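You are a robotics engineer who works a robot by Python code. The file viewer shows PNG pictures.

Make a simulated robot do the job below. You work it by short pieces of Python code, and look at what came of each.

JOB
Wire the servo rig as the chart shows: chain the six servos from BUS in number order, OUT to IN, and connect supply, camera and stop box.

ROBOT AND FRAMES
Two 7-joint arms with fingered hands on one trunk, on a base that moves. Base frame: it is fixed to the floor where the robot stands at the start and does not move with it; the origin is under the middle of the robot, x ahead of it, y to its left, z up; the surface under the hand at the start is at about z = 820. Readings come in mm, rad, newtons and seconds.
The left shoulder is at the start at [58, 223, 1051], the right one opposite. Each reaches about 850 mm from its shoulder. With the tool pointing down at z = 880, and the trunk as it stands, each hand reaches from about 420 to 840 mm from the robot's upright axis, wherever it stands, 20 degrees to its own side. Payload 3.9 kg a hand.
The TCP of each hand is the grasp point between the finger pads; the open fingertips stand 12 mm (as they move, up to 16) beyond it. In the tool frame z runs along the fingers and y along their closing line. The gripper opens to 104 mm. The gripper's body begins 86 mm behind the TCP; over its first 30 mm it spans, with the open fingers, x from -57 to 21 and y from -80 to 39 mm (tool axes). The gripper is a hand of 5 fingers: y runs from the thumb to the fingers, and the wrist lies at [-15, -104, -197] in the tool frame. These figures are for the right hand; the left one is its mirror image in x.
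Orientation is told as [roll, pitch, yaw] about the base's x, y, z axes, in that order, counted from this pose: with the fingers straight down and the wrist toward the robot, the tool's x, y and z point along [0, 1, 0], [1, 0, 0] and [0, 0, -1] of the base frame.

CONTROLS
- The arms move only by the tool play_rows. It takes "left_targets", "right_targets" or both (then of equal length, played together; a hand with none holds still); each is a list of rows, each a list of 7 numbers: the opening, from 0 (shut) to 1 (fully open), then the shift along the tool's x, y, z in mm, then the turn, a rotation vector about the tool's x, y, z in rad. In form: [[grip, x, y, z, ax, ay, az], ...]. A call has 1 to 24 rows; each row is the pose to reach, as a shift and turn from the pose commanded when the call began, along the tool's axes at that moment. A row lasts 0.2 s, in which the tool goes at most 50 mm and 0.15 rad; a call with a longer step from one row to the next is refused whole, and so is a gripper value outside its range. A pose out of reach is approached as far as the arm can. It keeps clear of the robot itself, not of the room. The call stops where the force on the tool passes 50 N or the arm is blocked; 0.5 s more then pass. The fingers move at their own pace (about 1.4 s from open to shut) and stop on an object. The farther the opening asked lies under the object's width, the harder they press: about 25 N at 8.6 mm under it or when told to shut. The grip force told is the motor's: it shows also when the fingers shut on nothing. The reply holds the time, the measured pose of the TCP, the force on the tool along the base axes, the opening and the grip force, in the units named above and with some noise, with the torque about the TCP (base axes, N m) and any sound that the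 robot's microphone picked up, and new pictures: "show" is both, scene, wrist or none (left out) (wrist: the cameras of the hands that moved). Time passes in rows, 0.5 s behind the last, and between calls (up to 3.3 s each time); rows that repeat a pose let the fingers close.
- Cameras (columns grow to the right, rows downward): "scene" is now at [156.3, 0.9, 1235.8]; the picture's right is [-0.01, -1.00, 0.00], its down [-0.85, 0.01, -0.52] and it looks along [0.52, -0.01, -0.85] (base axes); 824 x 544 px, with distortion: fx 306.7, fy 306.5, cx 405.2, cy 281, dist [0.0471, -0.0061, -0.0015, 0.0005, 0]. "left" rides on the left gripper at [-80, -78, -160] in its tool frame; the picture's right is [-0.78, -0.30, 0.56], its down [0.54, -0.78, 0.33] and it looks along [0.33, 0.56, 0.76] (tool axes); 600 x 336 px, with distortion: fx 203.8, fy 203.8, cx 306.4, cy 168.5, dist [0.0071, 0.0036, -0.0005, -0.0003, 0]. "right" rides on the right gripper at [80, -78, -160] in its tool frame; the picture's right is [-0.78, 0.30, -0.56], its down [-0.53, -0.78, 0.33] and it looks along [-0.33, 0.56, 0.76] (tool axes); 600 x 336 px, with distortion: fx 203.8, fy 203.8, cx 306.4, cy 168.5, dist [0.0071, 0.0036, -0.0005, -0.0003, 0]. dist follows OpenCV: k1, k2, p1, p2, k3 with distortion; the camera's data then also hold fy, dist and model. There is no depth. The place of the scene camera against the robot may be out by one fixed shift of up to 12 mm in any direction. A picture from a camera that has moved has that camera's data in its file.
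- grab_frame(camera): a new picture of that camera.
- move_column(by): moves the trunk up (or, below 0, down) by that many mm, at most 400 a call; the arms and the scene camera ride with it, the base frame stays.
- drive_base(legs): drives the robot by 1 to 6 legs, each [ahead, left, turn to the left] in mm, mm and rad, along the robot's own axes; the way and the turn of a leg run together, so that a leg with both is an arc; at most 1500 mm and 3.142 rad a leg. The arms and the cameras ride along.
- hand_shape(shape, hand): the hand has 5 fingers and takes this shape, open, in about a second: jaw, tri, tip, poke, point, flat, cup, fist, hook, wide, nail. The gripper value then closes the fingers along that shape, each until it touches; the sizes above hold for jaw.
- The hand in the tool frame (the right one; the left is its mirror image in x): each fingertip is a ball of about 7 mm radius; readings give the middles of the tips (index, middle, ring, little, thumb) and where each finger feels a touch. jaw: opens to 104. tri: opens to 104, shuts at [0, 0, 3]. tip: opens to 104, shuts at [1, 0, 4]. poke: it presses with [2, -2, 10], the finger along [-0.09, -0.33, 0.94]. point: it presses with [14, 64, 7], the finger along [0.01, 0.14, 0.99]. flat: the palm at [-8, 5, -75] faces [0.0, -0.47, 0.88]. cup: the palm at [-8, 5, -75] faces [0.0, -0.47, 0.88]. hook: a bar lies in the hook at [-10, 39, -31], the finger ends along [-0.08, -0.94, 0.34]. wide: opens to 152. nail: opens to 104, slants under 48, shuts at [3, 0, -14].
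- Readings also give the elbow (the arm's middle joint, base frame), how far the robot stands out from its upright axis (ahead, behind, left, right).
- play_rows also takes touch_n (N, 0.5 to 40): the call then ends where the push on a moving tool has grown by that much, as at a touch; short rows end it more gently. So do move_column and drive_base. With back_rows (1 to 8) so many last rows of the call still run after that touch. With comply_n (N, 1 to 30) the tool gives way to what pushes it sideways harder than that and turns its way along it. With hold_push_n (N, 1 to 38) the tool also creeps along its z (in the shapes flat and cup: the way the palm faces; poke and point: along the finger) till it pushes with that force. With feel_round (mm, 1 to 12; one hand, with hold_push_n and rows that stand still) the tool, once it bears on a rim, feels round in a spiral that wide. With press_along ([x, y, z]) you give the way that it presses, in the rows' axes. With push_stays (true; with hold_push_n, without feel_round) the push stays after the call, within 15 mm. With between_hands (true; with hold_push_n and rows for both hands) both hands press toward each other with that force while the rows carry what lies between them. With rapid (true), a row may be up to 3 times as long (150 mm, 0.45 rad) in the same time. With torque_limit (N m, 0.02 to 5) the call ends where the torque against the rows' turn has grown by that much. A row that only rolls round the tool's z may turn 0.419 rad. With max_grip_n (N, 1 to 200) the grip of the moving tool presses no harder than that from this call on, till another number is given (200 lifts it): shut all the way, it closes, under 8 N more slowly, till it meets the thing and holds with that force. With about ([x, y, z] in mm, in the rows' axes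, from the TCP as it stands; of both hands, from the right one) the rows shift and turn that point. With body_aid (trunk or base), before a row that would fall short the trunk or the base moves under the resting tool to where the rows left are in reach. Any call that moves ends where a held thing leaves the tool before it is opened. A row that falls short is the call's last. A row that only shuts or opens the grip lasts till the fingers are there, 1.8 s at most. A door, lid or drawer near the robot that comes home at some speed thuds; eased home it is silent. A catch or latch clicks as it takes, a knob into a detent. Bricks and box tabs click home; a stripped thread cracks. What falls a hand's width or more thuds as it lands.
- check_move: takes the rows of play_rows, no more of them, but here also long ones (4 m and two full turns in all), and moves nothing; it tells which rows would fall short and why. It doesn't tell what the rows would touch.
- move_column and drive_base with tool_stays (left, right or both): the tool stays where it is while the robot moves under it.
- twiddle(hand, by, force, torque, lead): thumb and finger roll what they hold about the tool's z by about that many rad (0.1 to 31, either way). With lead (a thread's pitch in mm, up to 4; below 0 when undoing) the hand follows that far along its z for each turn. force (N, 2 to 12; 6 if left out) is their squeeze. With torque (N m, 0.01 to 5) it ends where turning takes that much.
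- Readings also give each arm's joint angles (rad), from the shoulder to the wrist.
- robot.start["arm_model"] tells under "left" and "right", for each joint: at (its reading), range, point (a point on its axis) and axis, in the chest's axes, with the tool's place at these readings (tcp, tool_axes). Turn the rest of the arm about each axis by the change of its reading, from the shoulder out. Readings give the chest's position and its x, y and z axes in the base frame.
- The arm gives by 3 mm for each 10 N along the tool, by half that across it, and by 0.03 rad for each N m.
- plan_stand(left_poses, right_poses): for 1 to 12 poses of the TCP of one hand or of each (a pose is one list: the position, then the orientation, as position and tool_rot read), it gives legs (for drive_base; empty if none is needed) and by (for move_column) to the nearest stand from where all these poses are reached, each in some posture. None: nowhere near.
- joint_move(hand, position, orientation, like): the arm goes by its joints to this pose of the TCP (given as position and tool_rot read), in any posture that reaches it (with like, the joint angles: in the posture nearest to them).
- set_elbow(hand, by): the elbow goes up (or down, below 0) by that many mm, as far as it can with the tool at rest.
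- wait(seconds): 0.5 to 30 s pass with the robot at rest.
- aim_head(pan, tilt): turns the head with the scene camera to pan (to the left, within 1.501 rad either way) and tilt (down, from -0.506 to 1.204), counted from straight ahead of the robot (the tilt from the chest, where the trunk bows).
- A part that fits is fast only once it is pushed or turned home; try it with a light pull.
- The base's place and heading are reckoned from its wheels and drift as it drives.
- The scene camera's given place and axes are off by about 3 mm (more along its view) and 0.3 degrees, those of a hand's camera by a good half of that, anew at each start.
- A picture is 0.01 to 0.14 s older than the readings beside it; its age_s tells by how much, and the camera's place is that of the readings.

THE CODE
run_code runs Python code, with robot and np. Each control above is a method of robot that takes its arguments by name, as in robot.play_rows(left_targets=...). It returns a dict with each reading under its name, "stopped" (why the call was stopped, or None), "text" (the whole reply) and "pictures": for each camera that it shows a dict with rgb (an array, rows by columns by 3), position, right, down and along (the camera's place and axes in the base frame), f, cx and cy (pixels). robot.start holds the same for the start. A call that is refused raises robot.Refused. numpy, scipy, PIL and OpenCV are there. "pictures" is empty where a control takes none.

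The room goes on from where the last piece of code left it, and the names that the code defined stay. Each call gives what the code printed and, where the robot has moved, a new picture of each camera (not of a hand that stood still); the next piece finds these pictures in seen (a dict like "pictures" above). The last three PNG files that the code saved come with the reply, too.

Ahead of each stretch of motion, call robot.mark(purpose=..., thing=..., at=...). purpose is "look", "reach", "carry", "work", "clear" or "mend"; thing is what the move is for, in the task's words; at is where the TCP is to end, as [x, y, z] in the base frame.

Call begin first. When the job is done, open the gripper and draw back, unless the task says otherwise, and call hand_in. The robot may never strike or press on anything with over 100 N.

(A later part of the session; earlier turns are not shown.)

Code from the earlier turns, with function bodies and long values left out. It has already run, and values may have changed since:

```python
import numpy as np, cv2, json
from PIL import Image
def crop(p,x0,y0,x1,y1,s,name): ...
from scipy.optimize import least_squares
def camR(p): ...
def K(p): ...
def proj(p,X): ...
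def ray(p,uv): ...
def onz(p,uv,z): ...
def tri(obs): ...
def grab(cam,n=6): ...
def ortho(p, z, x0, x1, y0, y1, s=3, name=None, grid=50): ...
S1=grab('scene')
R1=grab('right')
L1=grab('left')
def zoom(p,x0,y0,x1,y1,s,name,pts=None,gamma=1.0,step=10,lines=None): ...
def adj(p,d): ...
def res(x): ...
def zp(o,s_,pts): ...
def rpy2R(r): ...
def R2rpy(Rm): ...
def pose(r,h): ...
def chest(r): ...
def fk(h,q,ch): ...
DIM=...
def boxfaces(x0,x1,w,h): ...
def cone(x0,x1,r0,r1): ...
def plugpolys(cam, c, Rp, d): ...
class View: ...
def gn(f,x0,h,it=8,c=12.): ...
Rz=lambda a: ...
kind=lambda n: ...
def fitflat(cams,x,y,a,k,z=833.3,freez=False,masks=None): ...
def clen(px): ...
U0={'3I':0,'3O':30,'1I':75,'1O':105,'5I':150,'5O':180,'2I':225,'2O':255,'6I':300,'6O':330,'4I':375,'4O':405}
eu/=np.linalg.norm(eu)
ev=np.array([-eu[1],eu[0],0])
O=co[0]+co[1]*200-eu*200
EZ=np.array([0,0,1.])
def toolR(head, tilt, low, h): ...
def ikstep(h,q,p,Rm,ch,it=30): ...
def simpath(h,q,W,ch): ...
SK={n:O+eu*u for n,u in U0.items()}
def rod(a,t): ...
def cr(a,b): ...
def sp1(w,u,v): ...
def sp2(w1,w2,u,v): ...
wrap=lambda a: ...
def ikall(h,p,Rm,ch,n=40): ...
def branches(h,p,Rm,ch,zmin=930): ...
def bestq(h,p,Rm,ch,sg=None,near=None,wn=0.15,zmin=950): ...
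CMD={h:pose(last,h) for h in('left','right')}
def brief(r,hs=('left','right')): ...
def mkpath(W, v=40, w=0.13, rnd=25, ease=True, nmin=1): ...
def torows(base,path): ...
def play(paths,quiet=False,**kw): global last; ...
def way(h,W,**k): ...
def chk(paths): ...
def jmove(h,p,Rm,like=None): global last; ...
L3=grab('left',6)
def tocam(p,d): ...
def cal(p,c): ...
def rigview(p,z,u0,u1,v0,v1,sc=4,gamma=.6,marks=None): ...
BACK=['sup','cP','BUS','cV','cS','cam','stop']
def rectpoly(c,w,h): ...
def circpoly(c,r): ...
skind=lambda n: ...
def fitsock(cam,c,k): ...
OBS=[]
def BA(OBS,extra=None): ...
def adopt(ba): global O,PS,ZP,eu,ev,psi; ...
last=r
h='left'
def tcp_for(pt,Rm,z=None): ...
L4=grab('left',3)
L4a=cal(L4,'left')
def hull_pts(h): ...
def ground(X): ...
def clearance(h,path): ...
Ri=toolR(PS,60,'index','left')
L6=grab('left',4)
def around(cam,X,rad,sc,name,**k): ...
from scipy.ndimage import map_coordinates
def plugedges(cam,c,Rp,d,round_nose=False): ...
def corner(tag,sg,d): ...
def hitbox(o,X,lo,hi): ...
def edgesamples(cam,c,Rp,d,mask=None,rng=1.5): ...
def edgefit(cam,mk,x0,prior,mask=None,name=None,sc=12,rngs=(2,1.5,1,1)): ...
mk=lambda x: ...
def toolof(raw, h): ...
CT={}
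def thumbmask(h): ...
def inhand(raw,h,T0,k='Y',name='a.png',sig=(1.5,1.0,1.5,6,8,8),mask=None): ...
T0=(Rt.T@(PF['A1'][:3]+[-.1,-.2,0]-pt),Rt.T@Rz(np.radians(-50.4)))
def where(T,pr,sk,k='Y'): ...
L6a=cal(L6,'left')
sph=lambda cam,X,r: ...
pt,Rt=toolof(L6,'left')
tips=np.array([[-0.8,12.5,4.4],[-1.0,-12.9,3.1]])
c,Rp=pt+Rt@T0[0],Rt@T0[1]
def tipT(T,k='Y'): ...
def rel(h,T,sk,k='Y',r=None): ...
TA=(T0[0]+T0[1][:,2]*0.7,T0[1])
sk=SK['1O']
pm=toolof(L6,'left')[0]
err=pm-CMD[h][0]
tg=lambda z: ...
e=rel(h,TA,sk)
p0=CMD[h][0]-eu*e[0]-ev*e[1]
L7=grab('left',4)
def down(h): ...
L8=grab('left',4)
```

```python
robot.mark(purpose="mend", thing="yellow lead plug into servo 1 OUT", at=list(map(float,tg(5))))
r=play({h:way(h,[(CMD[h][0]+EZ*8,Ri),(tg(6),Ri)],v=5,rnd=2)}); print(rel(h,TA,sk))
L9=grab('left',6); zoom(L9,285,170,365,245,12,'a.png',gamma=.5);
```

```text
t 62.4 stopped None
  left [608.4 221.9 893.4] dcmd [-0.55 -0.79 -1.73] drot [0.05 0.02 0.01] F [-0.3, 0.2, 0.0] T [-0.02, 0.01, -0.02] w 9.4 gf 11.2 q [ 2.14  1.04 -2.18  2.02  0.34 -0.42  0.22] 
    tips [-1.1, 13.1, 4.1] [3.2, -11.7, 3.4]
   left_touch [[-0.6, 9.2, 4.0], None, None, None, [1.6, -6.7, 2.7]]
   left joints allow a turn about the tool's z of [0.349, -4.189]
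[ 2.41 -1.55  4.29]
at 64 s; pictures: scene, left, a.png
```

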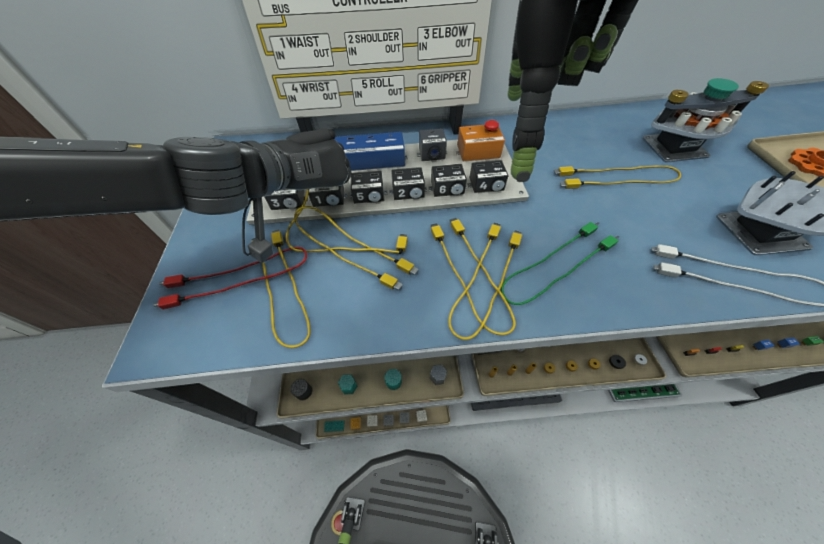

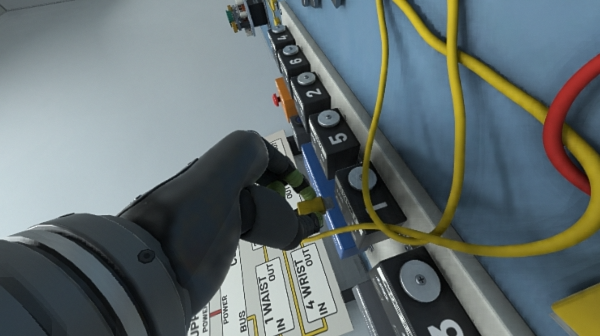

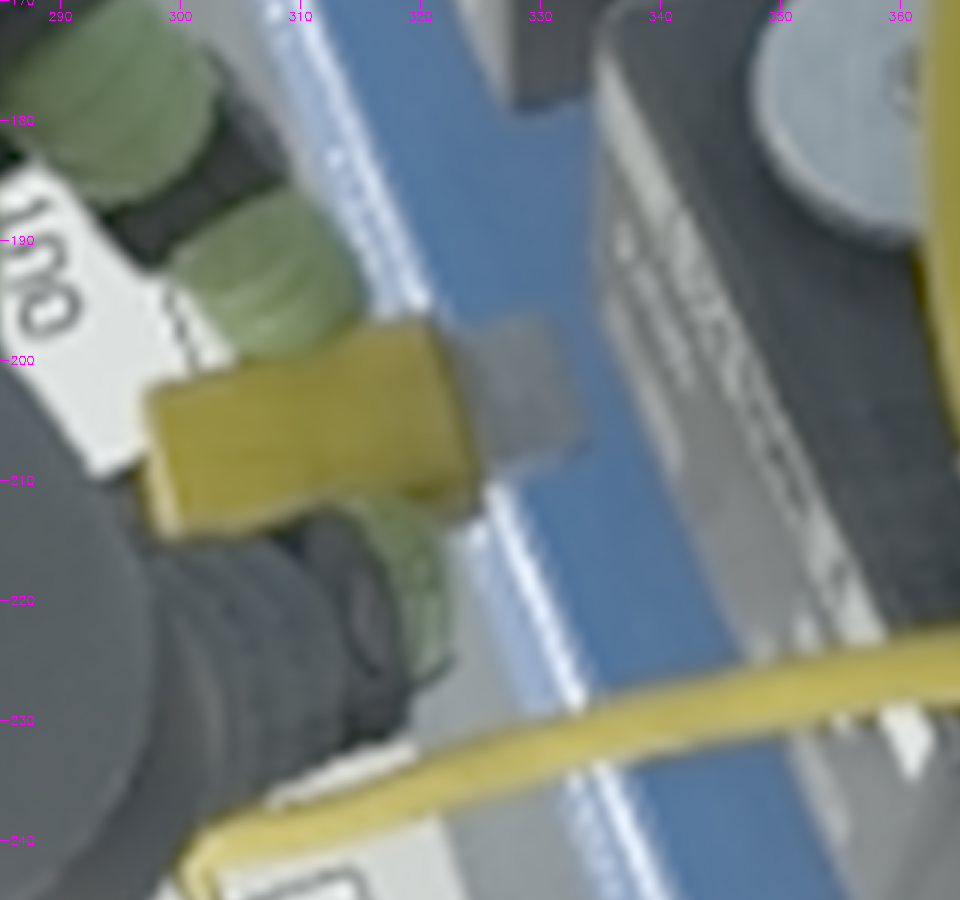

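```python
L3a=cal(L3,'left');L4a=cal(L4,'left')
def frontview(p,v,u0,u1,z0,z1,sc=6,gamma=.6):
    U,Z=np.meshgrid(np.arange(u0,u1,1/sc),np.arange(z1,z0,-1/sc))
    X=O+U.reshape(-1,1)*eu+v*ev+Z.reshape(-1,1)*EZ; uv=proj(p,X).astype(np.float32)
    im=cv2.remap(p.get('f32',p['rgb']).astype(np.float32),uv[:,0].reshape(U.shape),uv[:,1].reshape(U.shape),cv2.INTER_CUBIC)
    return (255*(np.clip(im,0,255)/255)**gamma).astype(np.uint8)
def grid(im,u0,v1,sc,step=10):
    im=im.copy()
    for u in range(int(np.ceil(u0/step)*step),int(u0+im.shape[1]/sc),step): a=int((u-u0)*sc); cv2.line(im,(a,0),(a,8),(255,0,255),1); cv2.putText(im,str(u),(a-10,20),0,.35,(255,0,255),1)
    for v in range(int(v1//step*step),int(v1-im.shape[0]/sc),-step): a=int((v1-v)*sc); cv2.line(im,(0,a),(8,a),(255,0,255),1); cv2.putText(im,str(v),(10,a+4),0,.35,(255,0,255),1)
    return im
Image.fromarray(np.vstack([grid(rigview(p,O[2],130,355,-45,20,6,marks=U0),130,20,6) for p in(L3a,L4a)]+[grid(frontview(L4a,-33,130,355,-40,10),130,10,6)])).save('a.png')
ims=[]
for raw in(L7,L8,L9):
    cam=cal(raw,'left'); ims.append(zoom(raw,290,160,370,240,7,None,gamma=.55,lines=[proj(cam,np.r_[rectpoly(SK[n],12.6,5),rectpoly(SK[n],12.6,5)[:1]]) for n in('1O','1I')]))
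Image.fromarray(np.hstack(ims)).save('b.png')
```

```text
at 64 s; pictures: a.png, b.png
```

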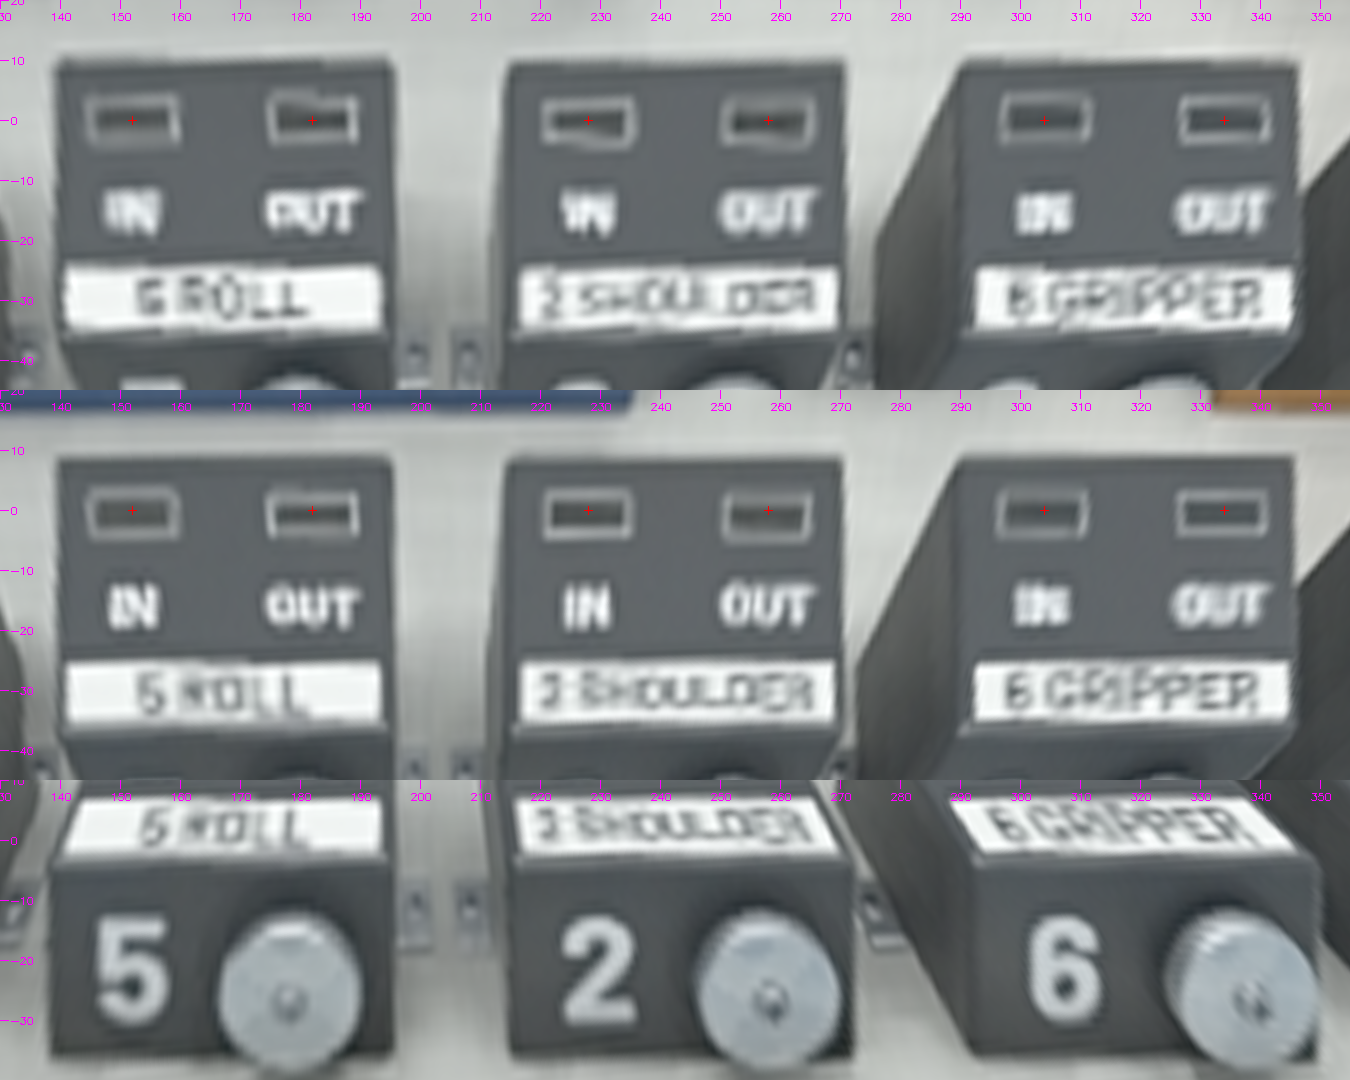

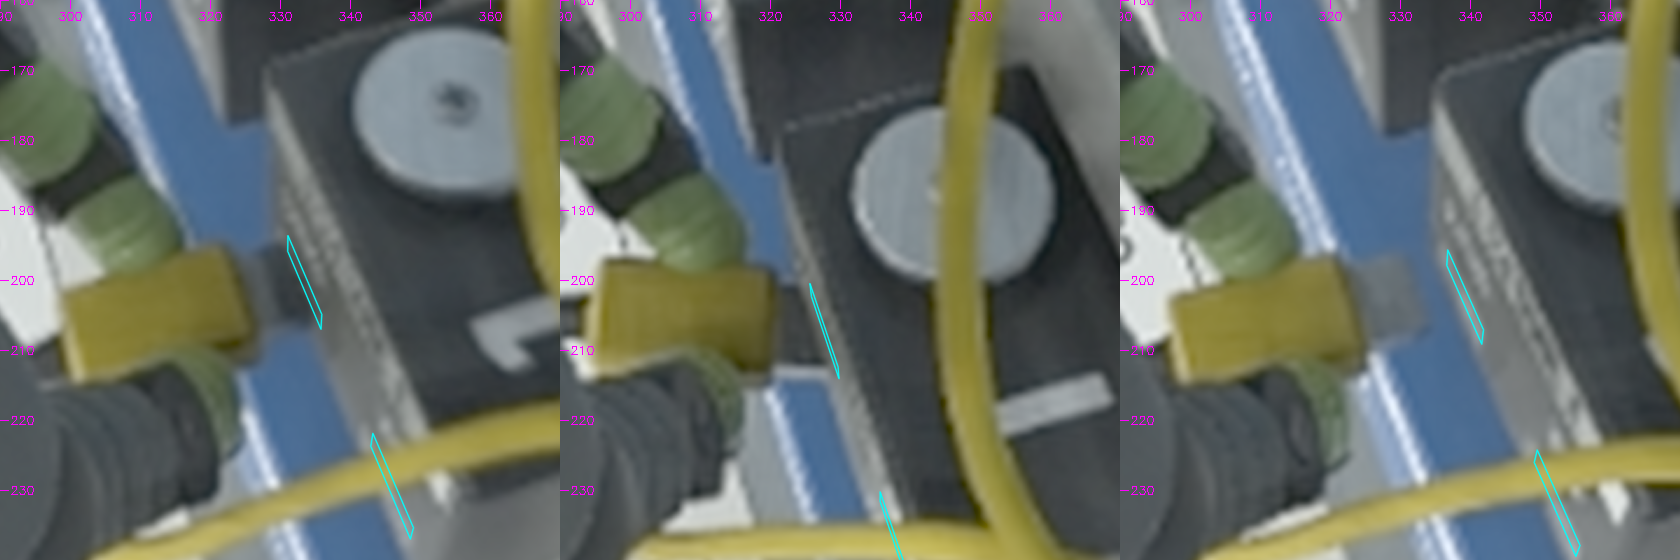

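```python
def fakecam(h,p,Rm):
    raw=robot.start['pictures'][h]; Rc=Rm@CT[h][1]; q=dict(raw); q['position']=p+Rm@CT[h][0]; q['right'],q['down'],q['along']=Rc.T; return q
ch=chest(last); qr=np.array(last['right_joint angles']); out=[]
for uc,vc,zc in[(480,-110,110),(520,-100,110),(450,-130,110),(560,-90,120)]:
  for head in(35,50,65):
    for tilt in(70,85):
        Rm=toolR(head,tilt,'index','right'); Cc=O+eu*uc+ev*vc+EZ*zc; p=Cc-Rm@CT['right'][0]; cam=fakecam('right',p,Rm)
        uv=proj(cam,[SK[n]+EZ*10 for n in('1O','5O','2I','6I')]); sv=np.linalg.norm(proj(cam,SK['1O']+EZ*10+ev)-uv[0])
        b=bestq('right',p,Rm,ch,1,qr); 
        print((uc,vc,zc),head,tilt,'tcp',(np.array([eu,ev,EZ])@(p-O)).round(),uv.round().astype(int).tolist(),round(sv,2),None if b is None else (b[0].round(1),round(b[1],2)))
```

```text
(480, -110, 110) 35 70 tcp [343.  29. 132.] [[272, 78], [256, 87], [242, 95], [208, 114]] 0.58 (array([ 1.9,  0.5, -1.8,  1.1, -0.2,  0.7,  0.5]), np.float64(0.78))
(480, -110, 110) 35 85 tcp [347.  18. 177.] [[241, 45], [221, 51], [203, 56], [158, 69]] 0.64 (array([ 1.9,  0.6, -1.7,  1.3, -0. ,  0.6,  0.2]), np.float64(0.91))
(480, -110, 110) 50 70 tcp [311. -11. 132.] [[253, 131], [236, 139], [222, 146], [184, 165]] 0.51 (array([ 1.9,  0.4, -1.7,  1.1, -0.2,  0.9,  0.4]), np.float64(0.84))
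(480, -110, 110) 50 85 tcp [318. -20. 177.] [[212, 99], [191, 105], [172, 109], [120, 122]] 0.57 (array([ 1.8,  0.5, -1.6,  1.2, -0.1,  0.9,  0.2]), np.float64(0.94))
(480, -110, 110) 65 70 tcp [291. -58. 132.] [[231, 181], [212, 190], [196, 197], [150, 219]] 0.53 (array([ 1.9,  0.4, -1.7,  1.1, -0.2,  1.2,  0.3]), np.float64(0.81))
(480, -110, 110) 65 85 tcp [300. -65. 177.] [[179, 150], [154, 157], [132, 162], [64, 180]] 0.59 (array([ 1.8,  0.5, -1.6,  1.2, -0. ,  1.1,  0.1]), np.float64(0.86))
(520, -100, 110) 35 70 tcp [383.  39. 132.] [[280, 69], [267, 76], [255, 81], [229, 95]] 0.56 (array([ 1.8,  0.5, -1.7,  1. , -0.3,  0.8,  0.5]), np.float64(0.88))
(520, -100, 110) 35 85 tcp [387.  28. 177.] [[252, 37], [235, 41], [221, 44], [187, 51]] 0.61 (array([ 1.8,  0.6, -1.6,  1.2, -0.1,  0.7,  0.2]), np.float64(0.97))
(520, -100, 110) 50 70 tcp [351.  -1. 132.] [[261, 124], [247, 129], [236, 134], [209, 146]] 0.48 (array([ 1.8,  0.5, -1.6,  1. , -0.3,  1.1,  0.4]), np.float64(0.86))
(520, -100, 110) 50 85 tcp [358. -10. 177.] [[222, 93], [206, 96], [191, 99], [155, 106]] 0.52 (array([ 1.8,  0.5, -1.5,  1.1, -0.1,  1. ,  0.2]), np.float64(0.95))
(520, -100, 110) 65 70 tcp [331. -48. 132.] [[239, 174], [225, 179], [213, 184], [181, 197]] 0.48 (array([ 1.8,  0.4, -1.6,  0.9, -0.3,  1.3,  0.3]), np.float64(0.68))
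(520, -100, 110) 65 85 tcp [340. -55. 177.] [[190, 143], [172, 147], [156, 151], [112, 160]] 0.53 (array([ 1.8,  0.5, -1.5,  1. , -0.1,  1.3,  0.1]), np.float64(0.73))
(450, -130, 110) 35 70 tcp [313.   9. 132.] [[264, 93], [245, 106], [228, 117], [187, 144]] 0.57 (array([ 2. ,  0.5, -1.9,  1.3, -0.1,  0.5,  0.5]), np.float64(0.71))
(450, -130, 110) 35 85 tcp [317.  -2. 177.] [[230, 59], [205, 69], [184, 77], [127, 99]] 0.63 (array([ 1.9,  0.6, -1.7,  1.4,  0.1,  0.4,  0.1]), np.float64(0.84))
(450, -130, 110) 50 70 tcp [281. -31. 132.] [[244, 144], [224, 156], [206, 167], [157, 196]] 0.53 (array([ 1.9,  0.5, -1.8,  1.2, -0.1,  0.8,  0.4]), np.float64(0.78))
(450, -130, 110) 50 85 tcp [288. -40. 177.] [[199, 112], [173, 121], [149, 130], [78, 154]] 0.59 (array([ 1.9,  0.6, -1.7,  1.4, -0. ,  0.7,  0.1]), np.float64(0.91))
(450, -130, 110) 65 70 tcp [261. -78. 132.] [[220, 195], [197, 208], [175, 220], [109, 257]] 0.57 (array([ 1.9,  0.4, -1.7,  1.2, -0.1,  1.1,  0.3]), np.float64(0.84))
(450, -130, 110) 65 85 tcp [270. -85. 177.] [[164, 164], [132, 175], [101, 185], [-4, 221]] 0.64 (array([ 1.9,  0.5, -1.7,  1.3,  0. ,  1. ,  0.1]), np.float64(0.91))
(560, -90, 120) 35 70 tcp [423.  49. 142.] [[283, 59], [270, 63], [261, 67], [238, 76]] 0.53 (array([ 1.8,  0.5, -1.5,  0.8, -0.4,  1. ,  0.5]), np.float64(0.79))
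(560, -90, 120) 35 85 tcp [427.  38. 187.] [[256, 26], [241, 28], [230, 29], [202, 32]] 0.59 (array([ 1.8,  0.6, -1.5,  1. , -0.2,  0.8,  0.2]), np.float64(0.97))
(560, -90, 120) 50 70 tcp [391.   9. 142.] [[263, 115], [252, 119], [242, 122], [220, 129]] 0.45 (array([ 1.8,  0.4, -1.5,  0.8, -0.3,  1.2,  0.4]), np.float64(0.75))
(560, -90, 120) 50 85 tcp [398.  -0. 187.] [[226, 84], [212, 85], [200, 86], [171, 89]] 0.49 (array([ 1.8,  0.5, -1.5,  0.9, -0.2,  1.1,  0.2]), np.float64(0.86))
(560, -90, 120) 65 70 tcp [371. -38. 142.] [[242, 166], [230, 169], [220, 172], [195, 179]] 0.44 (array([ 1.9,  0.4, -1.8,  0.7, -0.1,  1.5,  0.2]), np.float64(0.53))
(560, -90, 120) 65 85 tcp [380. -45. 187.] [[195, 135], [180, 137], [167, 138], [133, 142]] 0.49 (array([ 1.8,  0.5, -1.6,  0.8, -0. ,  1.4,  0.1]), np.float64(0.57))
at 64 s; pictures: none, as the robot has not moved
```

```python
def jpreview(h,q1):
    q0=np.array(last[h+'_joint angles']); path=[(*fk(h,q0+(q1-q0)*t,chest(last))[:2],0) for t in np.linspace(0,1,13)]
    print(np.array([p for p,_,_ in path[::2]]).round().tolist()); clearance(h,path)
Rm=toolR(45,82,'index','right'); p=O+eu*480-ev*110+EZ*105-Rm@CT['right'][0]
b=bestq('right',p,Rm,ch,1,qr); print(b,p); jpreview('right',b[0])
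PARK=(p,Rm,b[0])
```

```text
(array([ 1.85,  0.53, -1.66,  1.21, -0.07,  0.77,  0.2 ]), np.float64(0.9093372151898733), array([ 351.55, -372.25, 1071.25])) [ 663.26   11.23 1029.69]
[[434.0, -39.0, 1079.0], [431.0, 2.0, 1058.0], [443.0, 38.0, 1058.0], [477.0, 61.0, 1068.0], [531.0, 65.0, 1072.0], [597.0, 47.0, 1061.0], [663.0, 11.0, 1030.0]]
min clearance [125. 196. 198. 216. 203. 187. 231. 182. 197. 151. 260. 180.]
at 64 s; pictures: none, as the robot has not moved
```

```python
robot.mark(purpose="look", thing="plug nose over servo 1 OUT, from the side", at=list(map(float,PARK[0])))
r=jmove('right',*PARK)
R10=grab('right',8); L10=grab('left',6)
R10a=cal(R10,'right');L10a=cal(L10,'left')
def sockl(cam,ns): return [proj(cam,np.r_[rectpoly(SK[n],12.6,5),rectpoly(SK[n],12.6,5)[:1]]) for n in ns]
around(R10a,SK['1O']+EZ*15,35,14,'a.png',gamma=.55,lines=sockl(R10a,['1O','5I','5O']));
around(R10a,SK['1O']+EZ*15,35,14,'b.png',gamma=.55);
```

```text
t 67.6 stopped None
  right [ 663.7   11.4 1028.5] dcmd [ 0.44  0.17 -1.19] drot [-0.09  0.01 -0.07] F [0.2, -0.4, 0.4] T [0.04, -0.01, -0.03] w 97.8 gf 0.0 q [ 1.83  0.54 -1.62  1.22 -0.11  0.77  0.22] 
    tips [0.1, 57.3, 2.5] [0.2, -60.0, 1.0]
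   left_touch [[0.0, 9.0, 3.5], None, None, None, [2.3, -6.5, 3.1]]
at 71 s; pictures: scene, right, a.png, b.png
```

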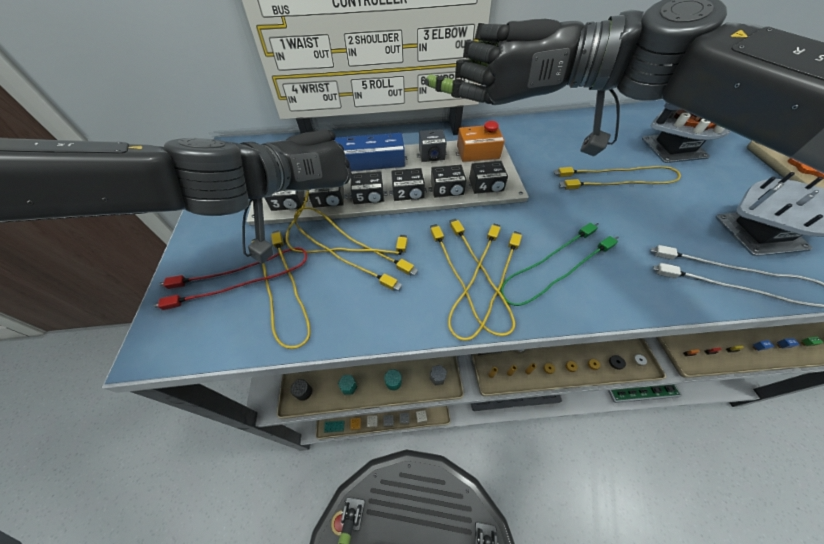

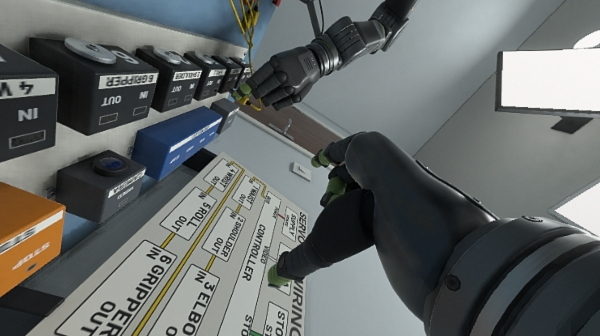

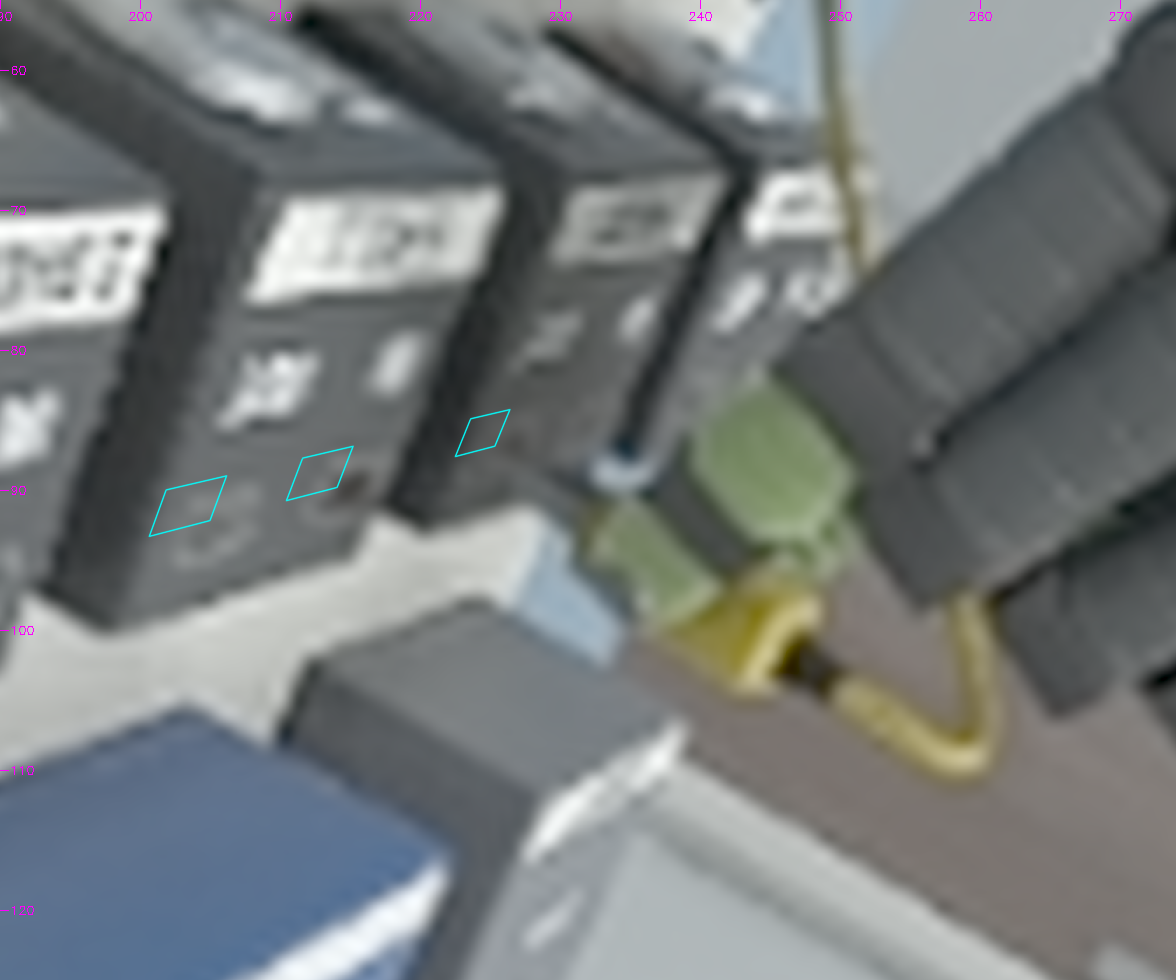

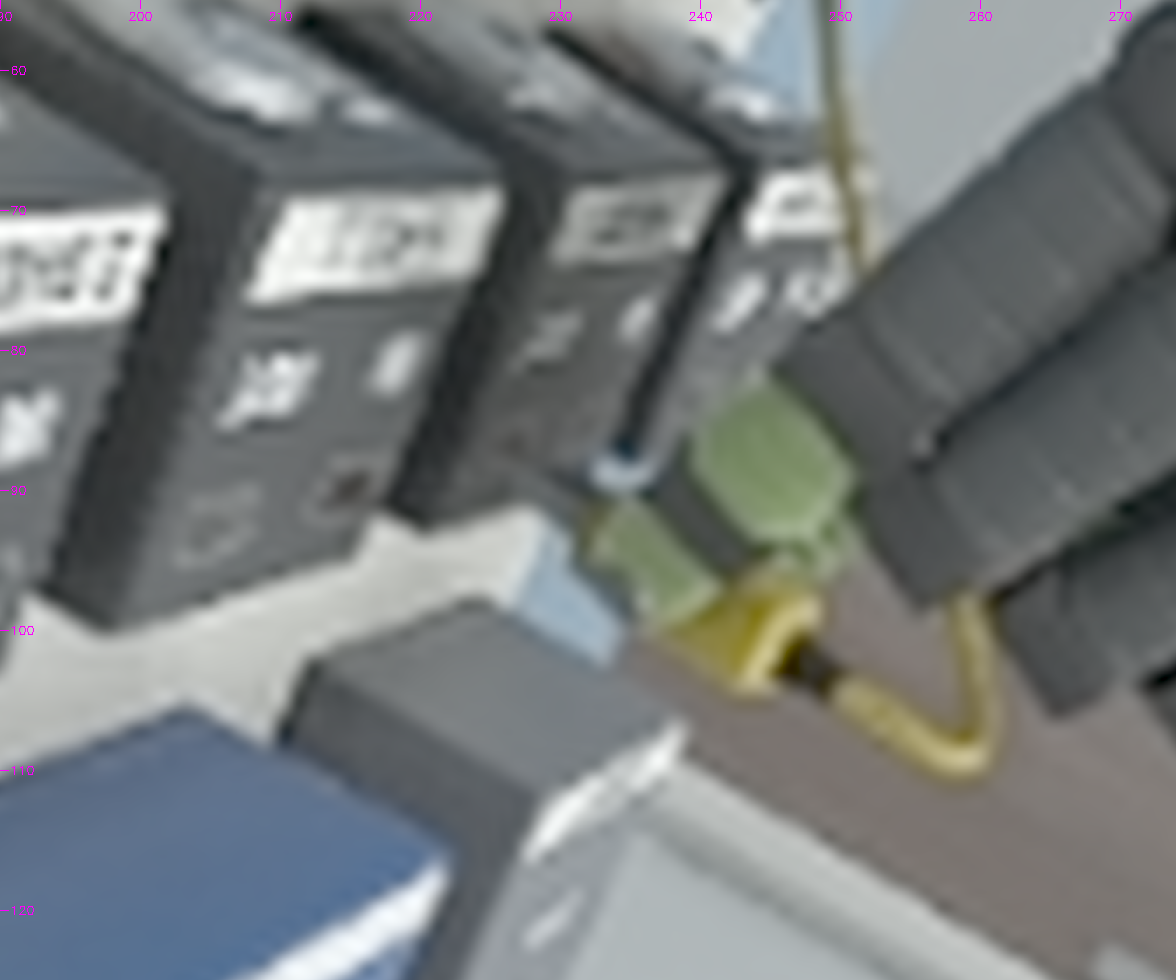

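```python
Image.fromarray(np.vstack([grid(rigview(p,O[2]+6.4,-50,460,45,130,3,marks=BACK),-50,130,3,20) for p in(L3a,L4a,cal(R1,'right'),cal(S1,'scene'),R10a)])).save('a.png')
Image.fromarray(np.vstack([grid(rigview(p,O[2],130,440,-45,20,5,marks=U0),130,20,5) for p in(R10a,)]+[grid(frontview(L4a,-36.5,130,440,-40,10,5),130,10,5)])).save('b.png')
```

```text
at 71 s; pictures: a.png, b.png
```

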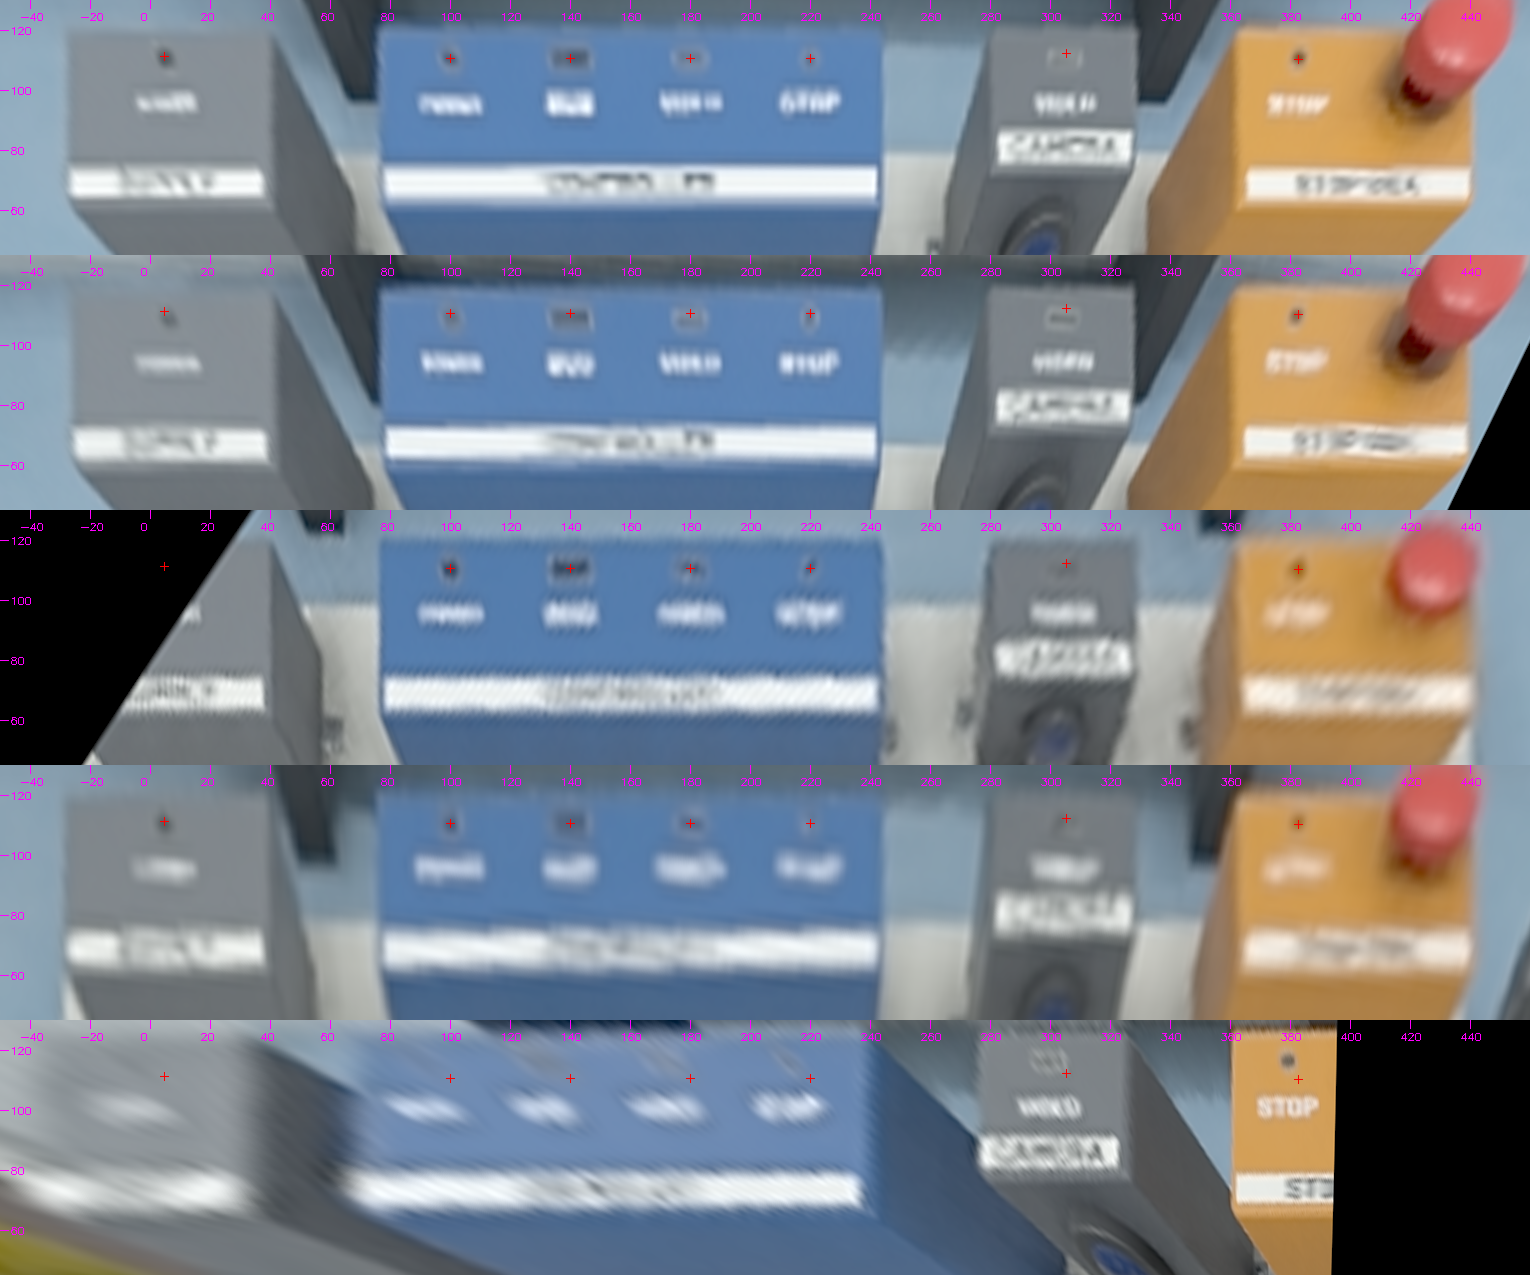

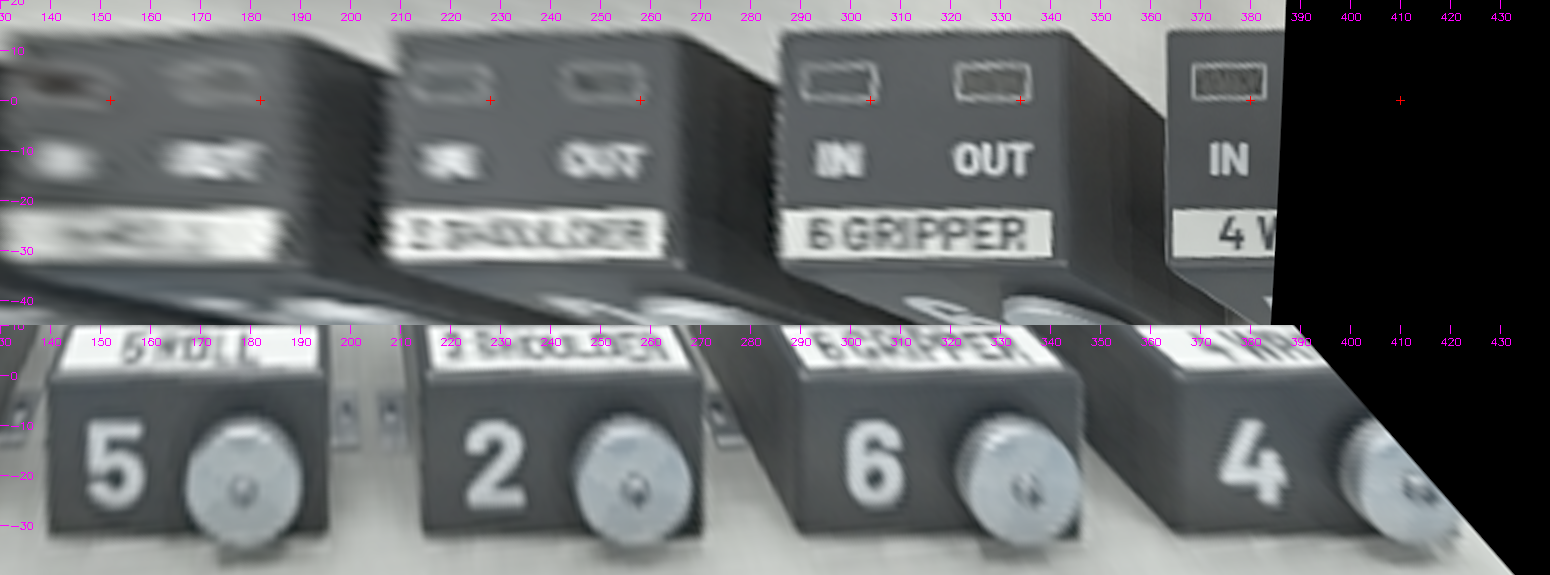

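```python
G0=dict(su0=-13,su1=43,sv0=-36.5,sv1=9.5,zb=-32,lu0=-11,lu1=41,lv0=-35,lv1=-24.5,zt=6.4,bv0=62,bv1=120,blv0=64,blv1=74,
        p0=-28,p1=40,c0=76,c1=244,k0=280,k1=329,e0=362,e1=442,kv0=73,klv0=75,klv1=86,ins=2)
GK=list(G0); GEO=np.array([G0[k] for k in GK],float)
def rigmodel(g):
    g=dict(zip(GK,g)); B=[];Lb=[]
    for i in range(6):
        u=76*i; B.append(([u+g['su0'],g['sv0'],g['zb']],[u+g['su1'],g['sv1'],0])); Lb.append((u+g['lu0'],u+g['lu1'],g['lv0'],g['lv1'],0))
    for a,b in(('p0','p1'),('c0','c1'),('k0','k1'),('e0','e1')):
        k=a=='k0'; B.append(([g[a],g['kv0'] if k else g['bv0'],g['zb']],[g[b],g['bv1'],g['zt']])); Lb.append((g[a]+g['ins'],g[b]-g['ins'],g['klv0'] if k else g['blv0'],g['klv1'] if k else g['blv1'],g['zt']))
    E=[]
    for u0,u1,v0,v1,z in Lb:
        q=[[u0,v0,z],[u1,v0,z],[u1,v1,z],[u0,v1,z]]; E+=[(q[i],q[(i+1)%4]) for i in range(4)]
    for lo,hi in B:
        c=lambda i,j,k:[(lo,hi)[i][0],(lo,hi)[j][1],(lo,hi)[k][2]]
        E+=[(c(0,1,1),c(1,1,1)),(c(0,0,1),c(0,1,1)),(c(1,0,1),c(1,1,1)),(c(0,0,0),c(1,0,0)),(c(0,0,0),c(0,0,1)),(c(1,0,0),c(1,0,1)),(c(0,1,0),c(0,1,1)),(c(1,1,0),c(1,1,1)),(c(0,0,0),c(0,1,0)),(c(1,0,0),c(1,1,0))]
    return np.array(E,float),np.array(B,float)
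RB=lambda:np.array([eu,ev,EZ])
def handmask(cn):
    M=np.ones((336,600),np.uint8)
    q=np.array([(0,230),(110,205),(225,122),(268,125),(318,175),(318,198),(332,215),(330,250),(255,255),(215,305),(195,336),(0,336)],float)
    if cn=='right': q=q*[-1,1]+[612.8,0]
    cv2.fillPoly(M,[q.astype(np.int32)],0); return M>0
def rigsamples(cam,g,rng,mask=None,sp=3.0):
    E,B=rigmodel(g); src=cam.get('f32',cam['rgb']).astype(np.float32); Hh,Ww=src.shape[:2]; e=RB()@(cam['position']-O); gray=src.mean(2)
    yel=cv2.dilate(((src[...,0]-src[...,2]>35)&(src[...,1]>0.75*src[...,0])).astype(np.uint8),np.ones((5,5)))>0
    I=[];T=[];U=[];N=[]
    for i,(a,b) in enumerate(E):
        Xa=O+np.array([a,b])@RB()
        if ((Xa-cam['position'])@cam['along']).min()<30: continue
        ua,ub=proj(cam,Xa); ln=np.linalg.norm(ub-ua)
        if ln<4.5 or ln>400: continue
        # box edges only where they are a silhouette or meet the board
        if i>=40:
            lo,hi=B[(i-40)//10]; m=(a+b)/2; fs=[(e[k]<lo[k]) if abs(m[k]-lo[k])<1e-6 else (e[k]>hi[k]) for k in range(3) if abs(m[k]-lo[k])<1e-6 or abs(m[k]-hi[k])<1e-6]
            if sum(fs)!=1: continue
        for t in np.linspace(2/ln,1-2/ln,max(1,int((ln-4)/sp))):
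            I.append(i);T.append(t);N.append(np.array([ua[1]-ub[1],ub[0]-ua[0]])/ln)
    if not I: return None
    I=np.array(I);T=np.array(T);N=np.array(N); X=E[I,0]*(1-T[:,None])+E[I,1]*T[:,None]; U=proj(cam,O+X@RB())
    ok=(U[:,0]>6)&(U[:,0]<Ww-7)&(U[:,1]>6)&(U[:,1]<Hh-7); dd=X-e
    for lo,hi in B:
        t0=(lo+.4-e)/dd;t1=(hi-.4-e)/dd; a=np.minimum(t0,t1).max(1); b=np.maximum(t0,t1).min(1); ok&=~((a<b)&(a<1))
    Ui=np.clip(np.round(U).astype(int),0,[Ww-1,Hh-1]); ok&=~yel[Ui[:,1],Ui[:,0]]
    if mask is not None: ok&=mask[Ui[:,1],Ui[:,0]]
    I,T,N,U=I[ok],T[ok],N[ok],U[ok]; ss=np.arange(-rng-.5,rng+.51,.1); Tg=N[:,::-1]*[1,-1]
    pr=np.mean([map_coordinates(gray,[(U[:,None]+ss[None,:,None]*N[:,None]+o*Tg[:,None])[...,1],(U[:,None]+ss[None,:,None]*N[:,None]+o*Tg[:,None])[...,0]],order=3) for o in(-.8,0,.8)],0)
    gd=pr[:,10:]-pr[:,:-10]
    ctr=proj(cam,O+E[:40].reshape(10,8,3).mean(1)@RB()); sg=np.where(I<40,np.sign(np.sum((ctr[np.minimum(I//4,9)]-U)*N,1)),0)
    gd=np.where(sg[:,None]!=0,gd*sg[:,None],np.abs(gd)); j=gd.argmax(1); gm=gd.max(1); ok=(j>0)&(j<gd.shape[1]-1)&(gm>10)
    return I[ok],T[ok],(U+N*ss[j+5][:,None])[ok],N[ok],np.minimum(1,gm/35)[ok]
def rigres(cam,g,Sx,E=None):
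    I,T,U,N,w=Sx; E=rigmodel(g)[0] if E is None else E; X=E[I,0]*(1-T[:,None])+E[I,1]*T[:,None]
    return np.sum((proj(cam,O+X@RB())-U)*N,1)*w
def register(raw,cn,mask=None,rngs=(4,3,2,1.2,1),sp=(2.5,.005),name=None,quiet=False):
    cam0=cal(raw,cn); d=np.zeros(6); E=rigmodel(GEO)[0]
    if mask is None and cn!='scene': mask=handmask(cn)
    for rng in rngs:
        Sx=rigsamples(adj(cam0,d),GEO,rng,mask)
        so=least_squares(lambda d:np.r_[rigres(adj(cam0,d),GEO,Sx,E)/.35,d[:3]/sp[0]*2,d[3:]/sp[1]*2],d,loss='cauchy',x_scale=[1,1,1,.003,.003,.003]); d=so.x
    cam=adj(cam0,d)
    if not quiet: print('register',cn,'N',len(Sx[0]),'med',np.median(np.abs(so.fun[:-6])).round(2)*.35,'shift(u,v,z)',RB()@d[:3],'turn mrad',RB()@camR(cam0)@d[3:]*1e3)
    if name:
        uv=Sx[2]; x0,y0=uv.min(0)-5; x1,y1=uv.max(0)+5; zoom(raw,int(x0),int(y0),int(x1),int(y1),min(1400/(x1-x0),1000/(y1-y0)),name,pts=uv,lines=[proj(cam,O+E[i]@RB()) for i in np.unique(Sx[0])],gamma=.6,step=20)
    cam['Sx']=Sx; return cam
VW=[(L3,'left'),(L4,'left'),(R10,'right'),(R1,'right'),(S1,'scene'),(L1,'left'),(L6,'left'),(L10,'left')]
for it in range(2):
    cams=[register(raw,cn,quiet=it==0) for raw,cn in VW]
    so_=[[(n,uv) for (r_,c_,n,uv,sg) in OBS if r_ is raw and n in SK] for raw,cn in VW]
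    for i in(1,2):
        for n in(['5I','5O','2I','2O','6I','6O','4I','BUS','stop','cP','cV'] if i==1 else ['2O','6I','6O','4I','stop','cam']):
            uv=fitsock(cams[i],SK[n],skind(n))
            if uv is not None: so_[i].append((n,uv))
    def skp(b):
        X={n:O+eu*((u//75)*76+(u%75)) for n,u in U0.items()}
        for n,u in zip(BACK,[b[0],b[1],b[1]+40,b[1]+80,b[1]+120,b[2],b[3]]): X[n]=O+eu*u+ev*b[4]+EZ*b[5]
        return X
    def rs(x):
        g=x[:len(GK)]; b=np.r_[x[len(GK):len(GK)+5],g[GK.index('zt')]]; D=x[len(GK)+5:].reshape(-1,6); E=rigmodel(g)[0]; X=skp(b); out=[(g-GEO)/2]
        for c,d,oo in zip(cams,D,so_):
            cm=adj(c,d); out+=[rigres(cm,g,c['Sx'],E)/.35,d[:3]/3,d[3:]/.005]
            if oo: out.append(((proj(cm,[X[n] for n,_ in oo])-[u for _,u in oo])/.12).ravel())
        return np.concatenate(out)
    so=least_squares(rs,np.r_[GEO,4.7,100,305.4,382.5,110.8,np.zeros(6*len(VW))],loss='soft_l1',x_scale='jac',max_nfev=15)
    GEO=so.x[:len(GK)].copy(); bb=np.r_[so.x[len(GK):len(GK)+5],GEO[GK.index('zt')]]; SK.update(skp(bb))
print({k:round(v,1) for k,v in zip(GK,GEO)},bb)
R10r=register(R10,'right',name='a.png'); L10r=register(L10,'left',name='b.png')
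```

```text
register left N 714 med 0.105 shift(u,v,z) [0.01 0.26 1.81] turn mrad [-5.27 -0.15  0.44]
register left N 870 med 0.10149999999999999 shift(u,v,z) [-0.1  -0.34  1.89] turn mrad [-2.42  0.5  -0.69]
register right N 578 med 0.126 shift(u,v,z) [ 1.21 -1.69 -3.24] turn mrad [5.35 1.44 0.25]
register right N 520 med 0.10149999999999999 shift(u,v,z) [0.47 0.57 1.97] turn mrad [-3.18  0.3   0.71]
register scene N 457 med 0.10149999999999999 shift(u,v,z) [-0.15 -0.09  1.67] turn mrad [-1.76 -0.38 -0.43]
register left N 314 med 0.105 shift(u,v,z) [-0.01  0.54  1.1 ] turn mrad [-2.4  -0.91 -0.17]
register left N 508 med 0.1505 shift(u,v,z) [-0.5   1.37 -0.62] turn mrad [ 3.69 -3.33 -5.93]
register left N 451 med 0.189 shift(u,v,z) [-1.98  1.39 -0.79] turn mrad [ 3.04 -2.05 -7.74]
{'su0': np.float64(-13.3), 'su1': np.float64(43.4), 'sv0': np.float64(-36.1), 'sv1': np.float64(10.3), 'zb': np.float64(-32.8), 'lu0': np.float64(-11.6), 'lu1': np.float64(41.0), 'lv0': np.float64(-34.3), 'lv1': np.float64(-24.5), 'zt': np.float64(6.4), 'bv0': np.float64(62.7), 'bv1': np.float64(120.9), 'blv0': np.float64(64.0), 'blv1': np.float64(74.3), 'p0': np.float64(-28.7), 'p1': np.float64(39.6), 'c0': np.float64(75.8), 'c1': np.float64(244.4), 'k0': np.float64(280.3), 'k1': np.float64(329.2), 'e0': np.float64(363.3), 'e1': np.float64(441.5), 'kv0': np.float64(74.9), 'klv0': np.float64(75.6), 'klv1': np.float64(86.4), 'ins': np.float64(2.2)} [  4.8   99.89 304.76 382.85 110.6    6.39]
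register right N 591 med 0.119 shift(u,v,z) [ 1.28 -1.72 -2.86] turn mrad [ 3.99  0.87 -0.32]
register left N 456 med 0.175 shift(u,v,z) [-1.62  0.76 -0.41] turn mrad [ 1.7  -1.38 -5.9 ]
at 71 s; pictures: a.png, b.png
```

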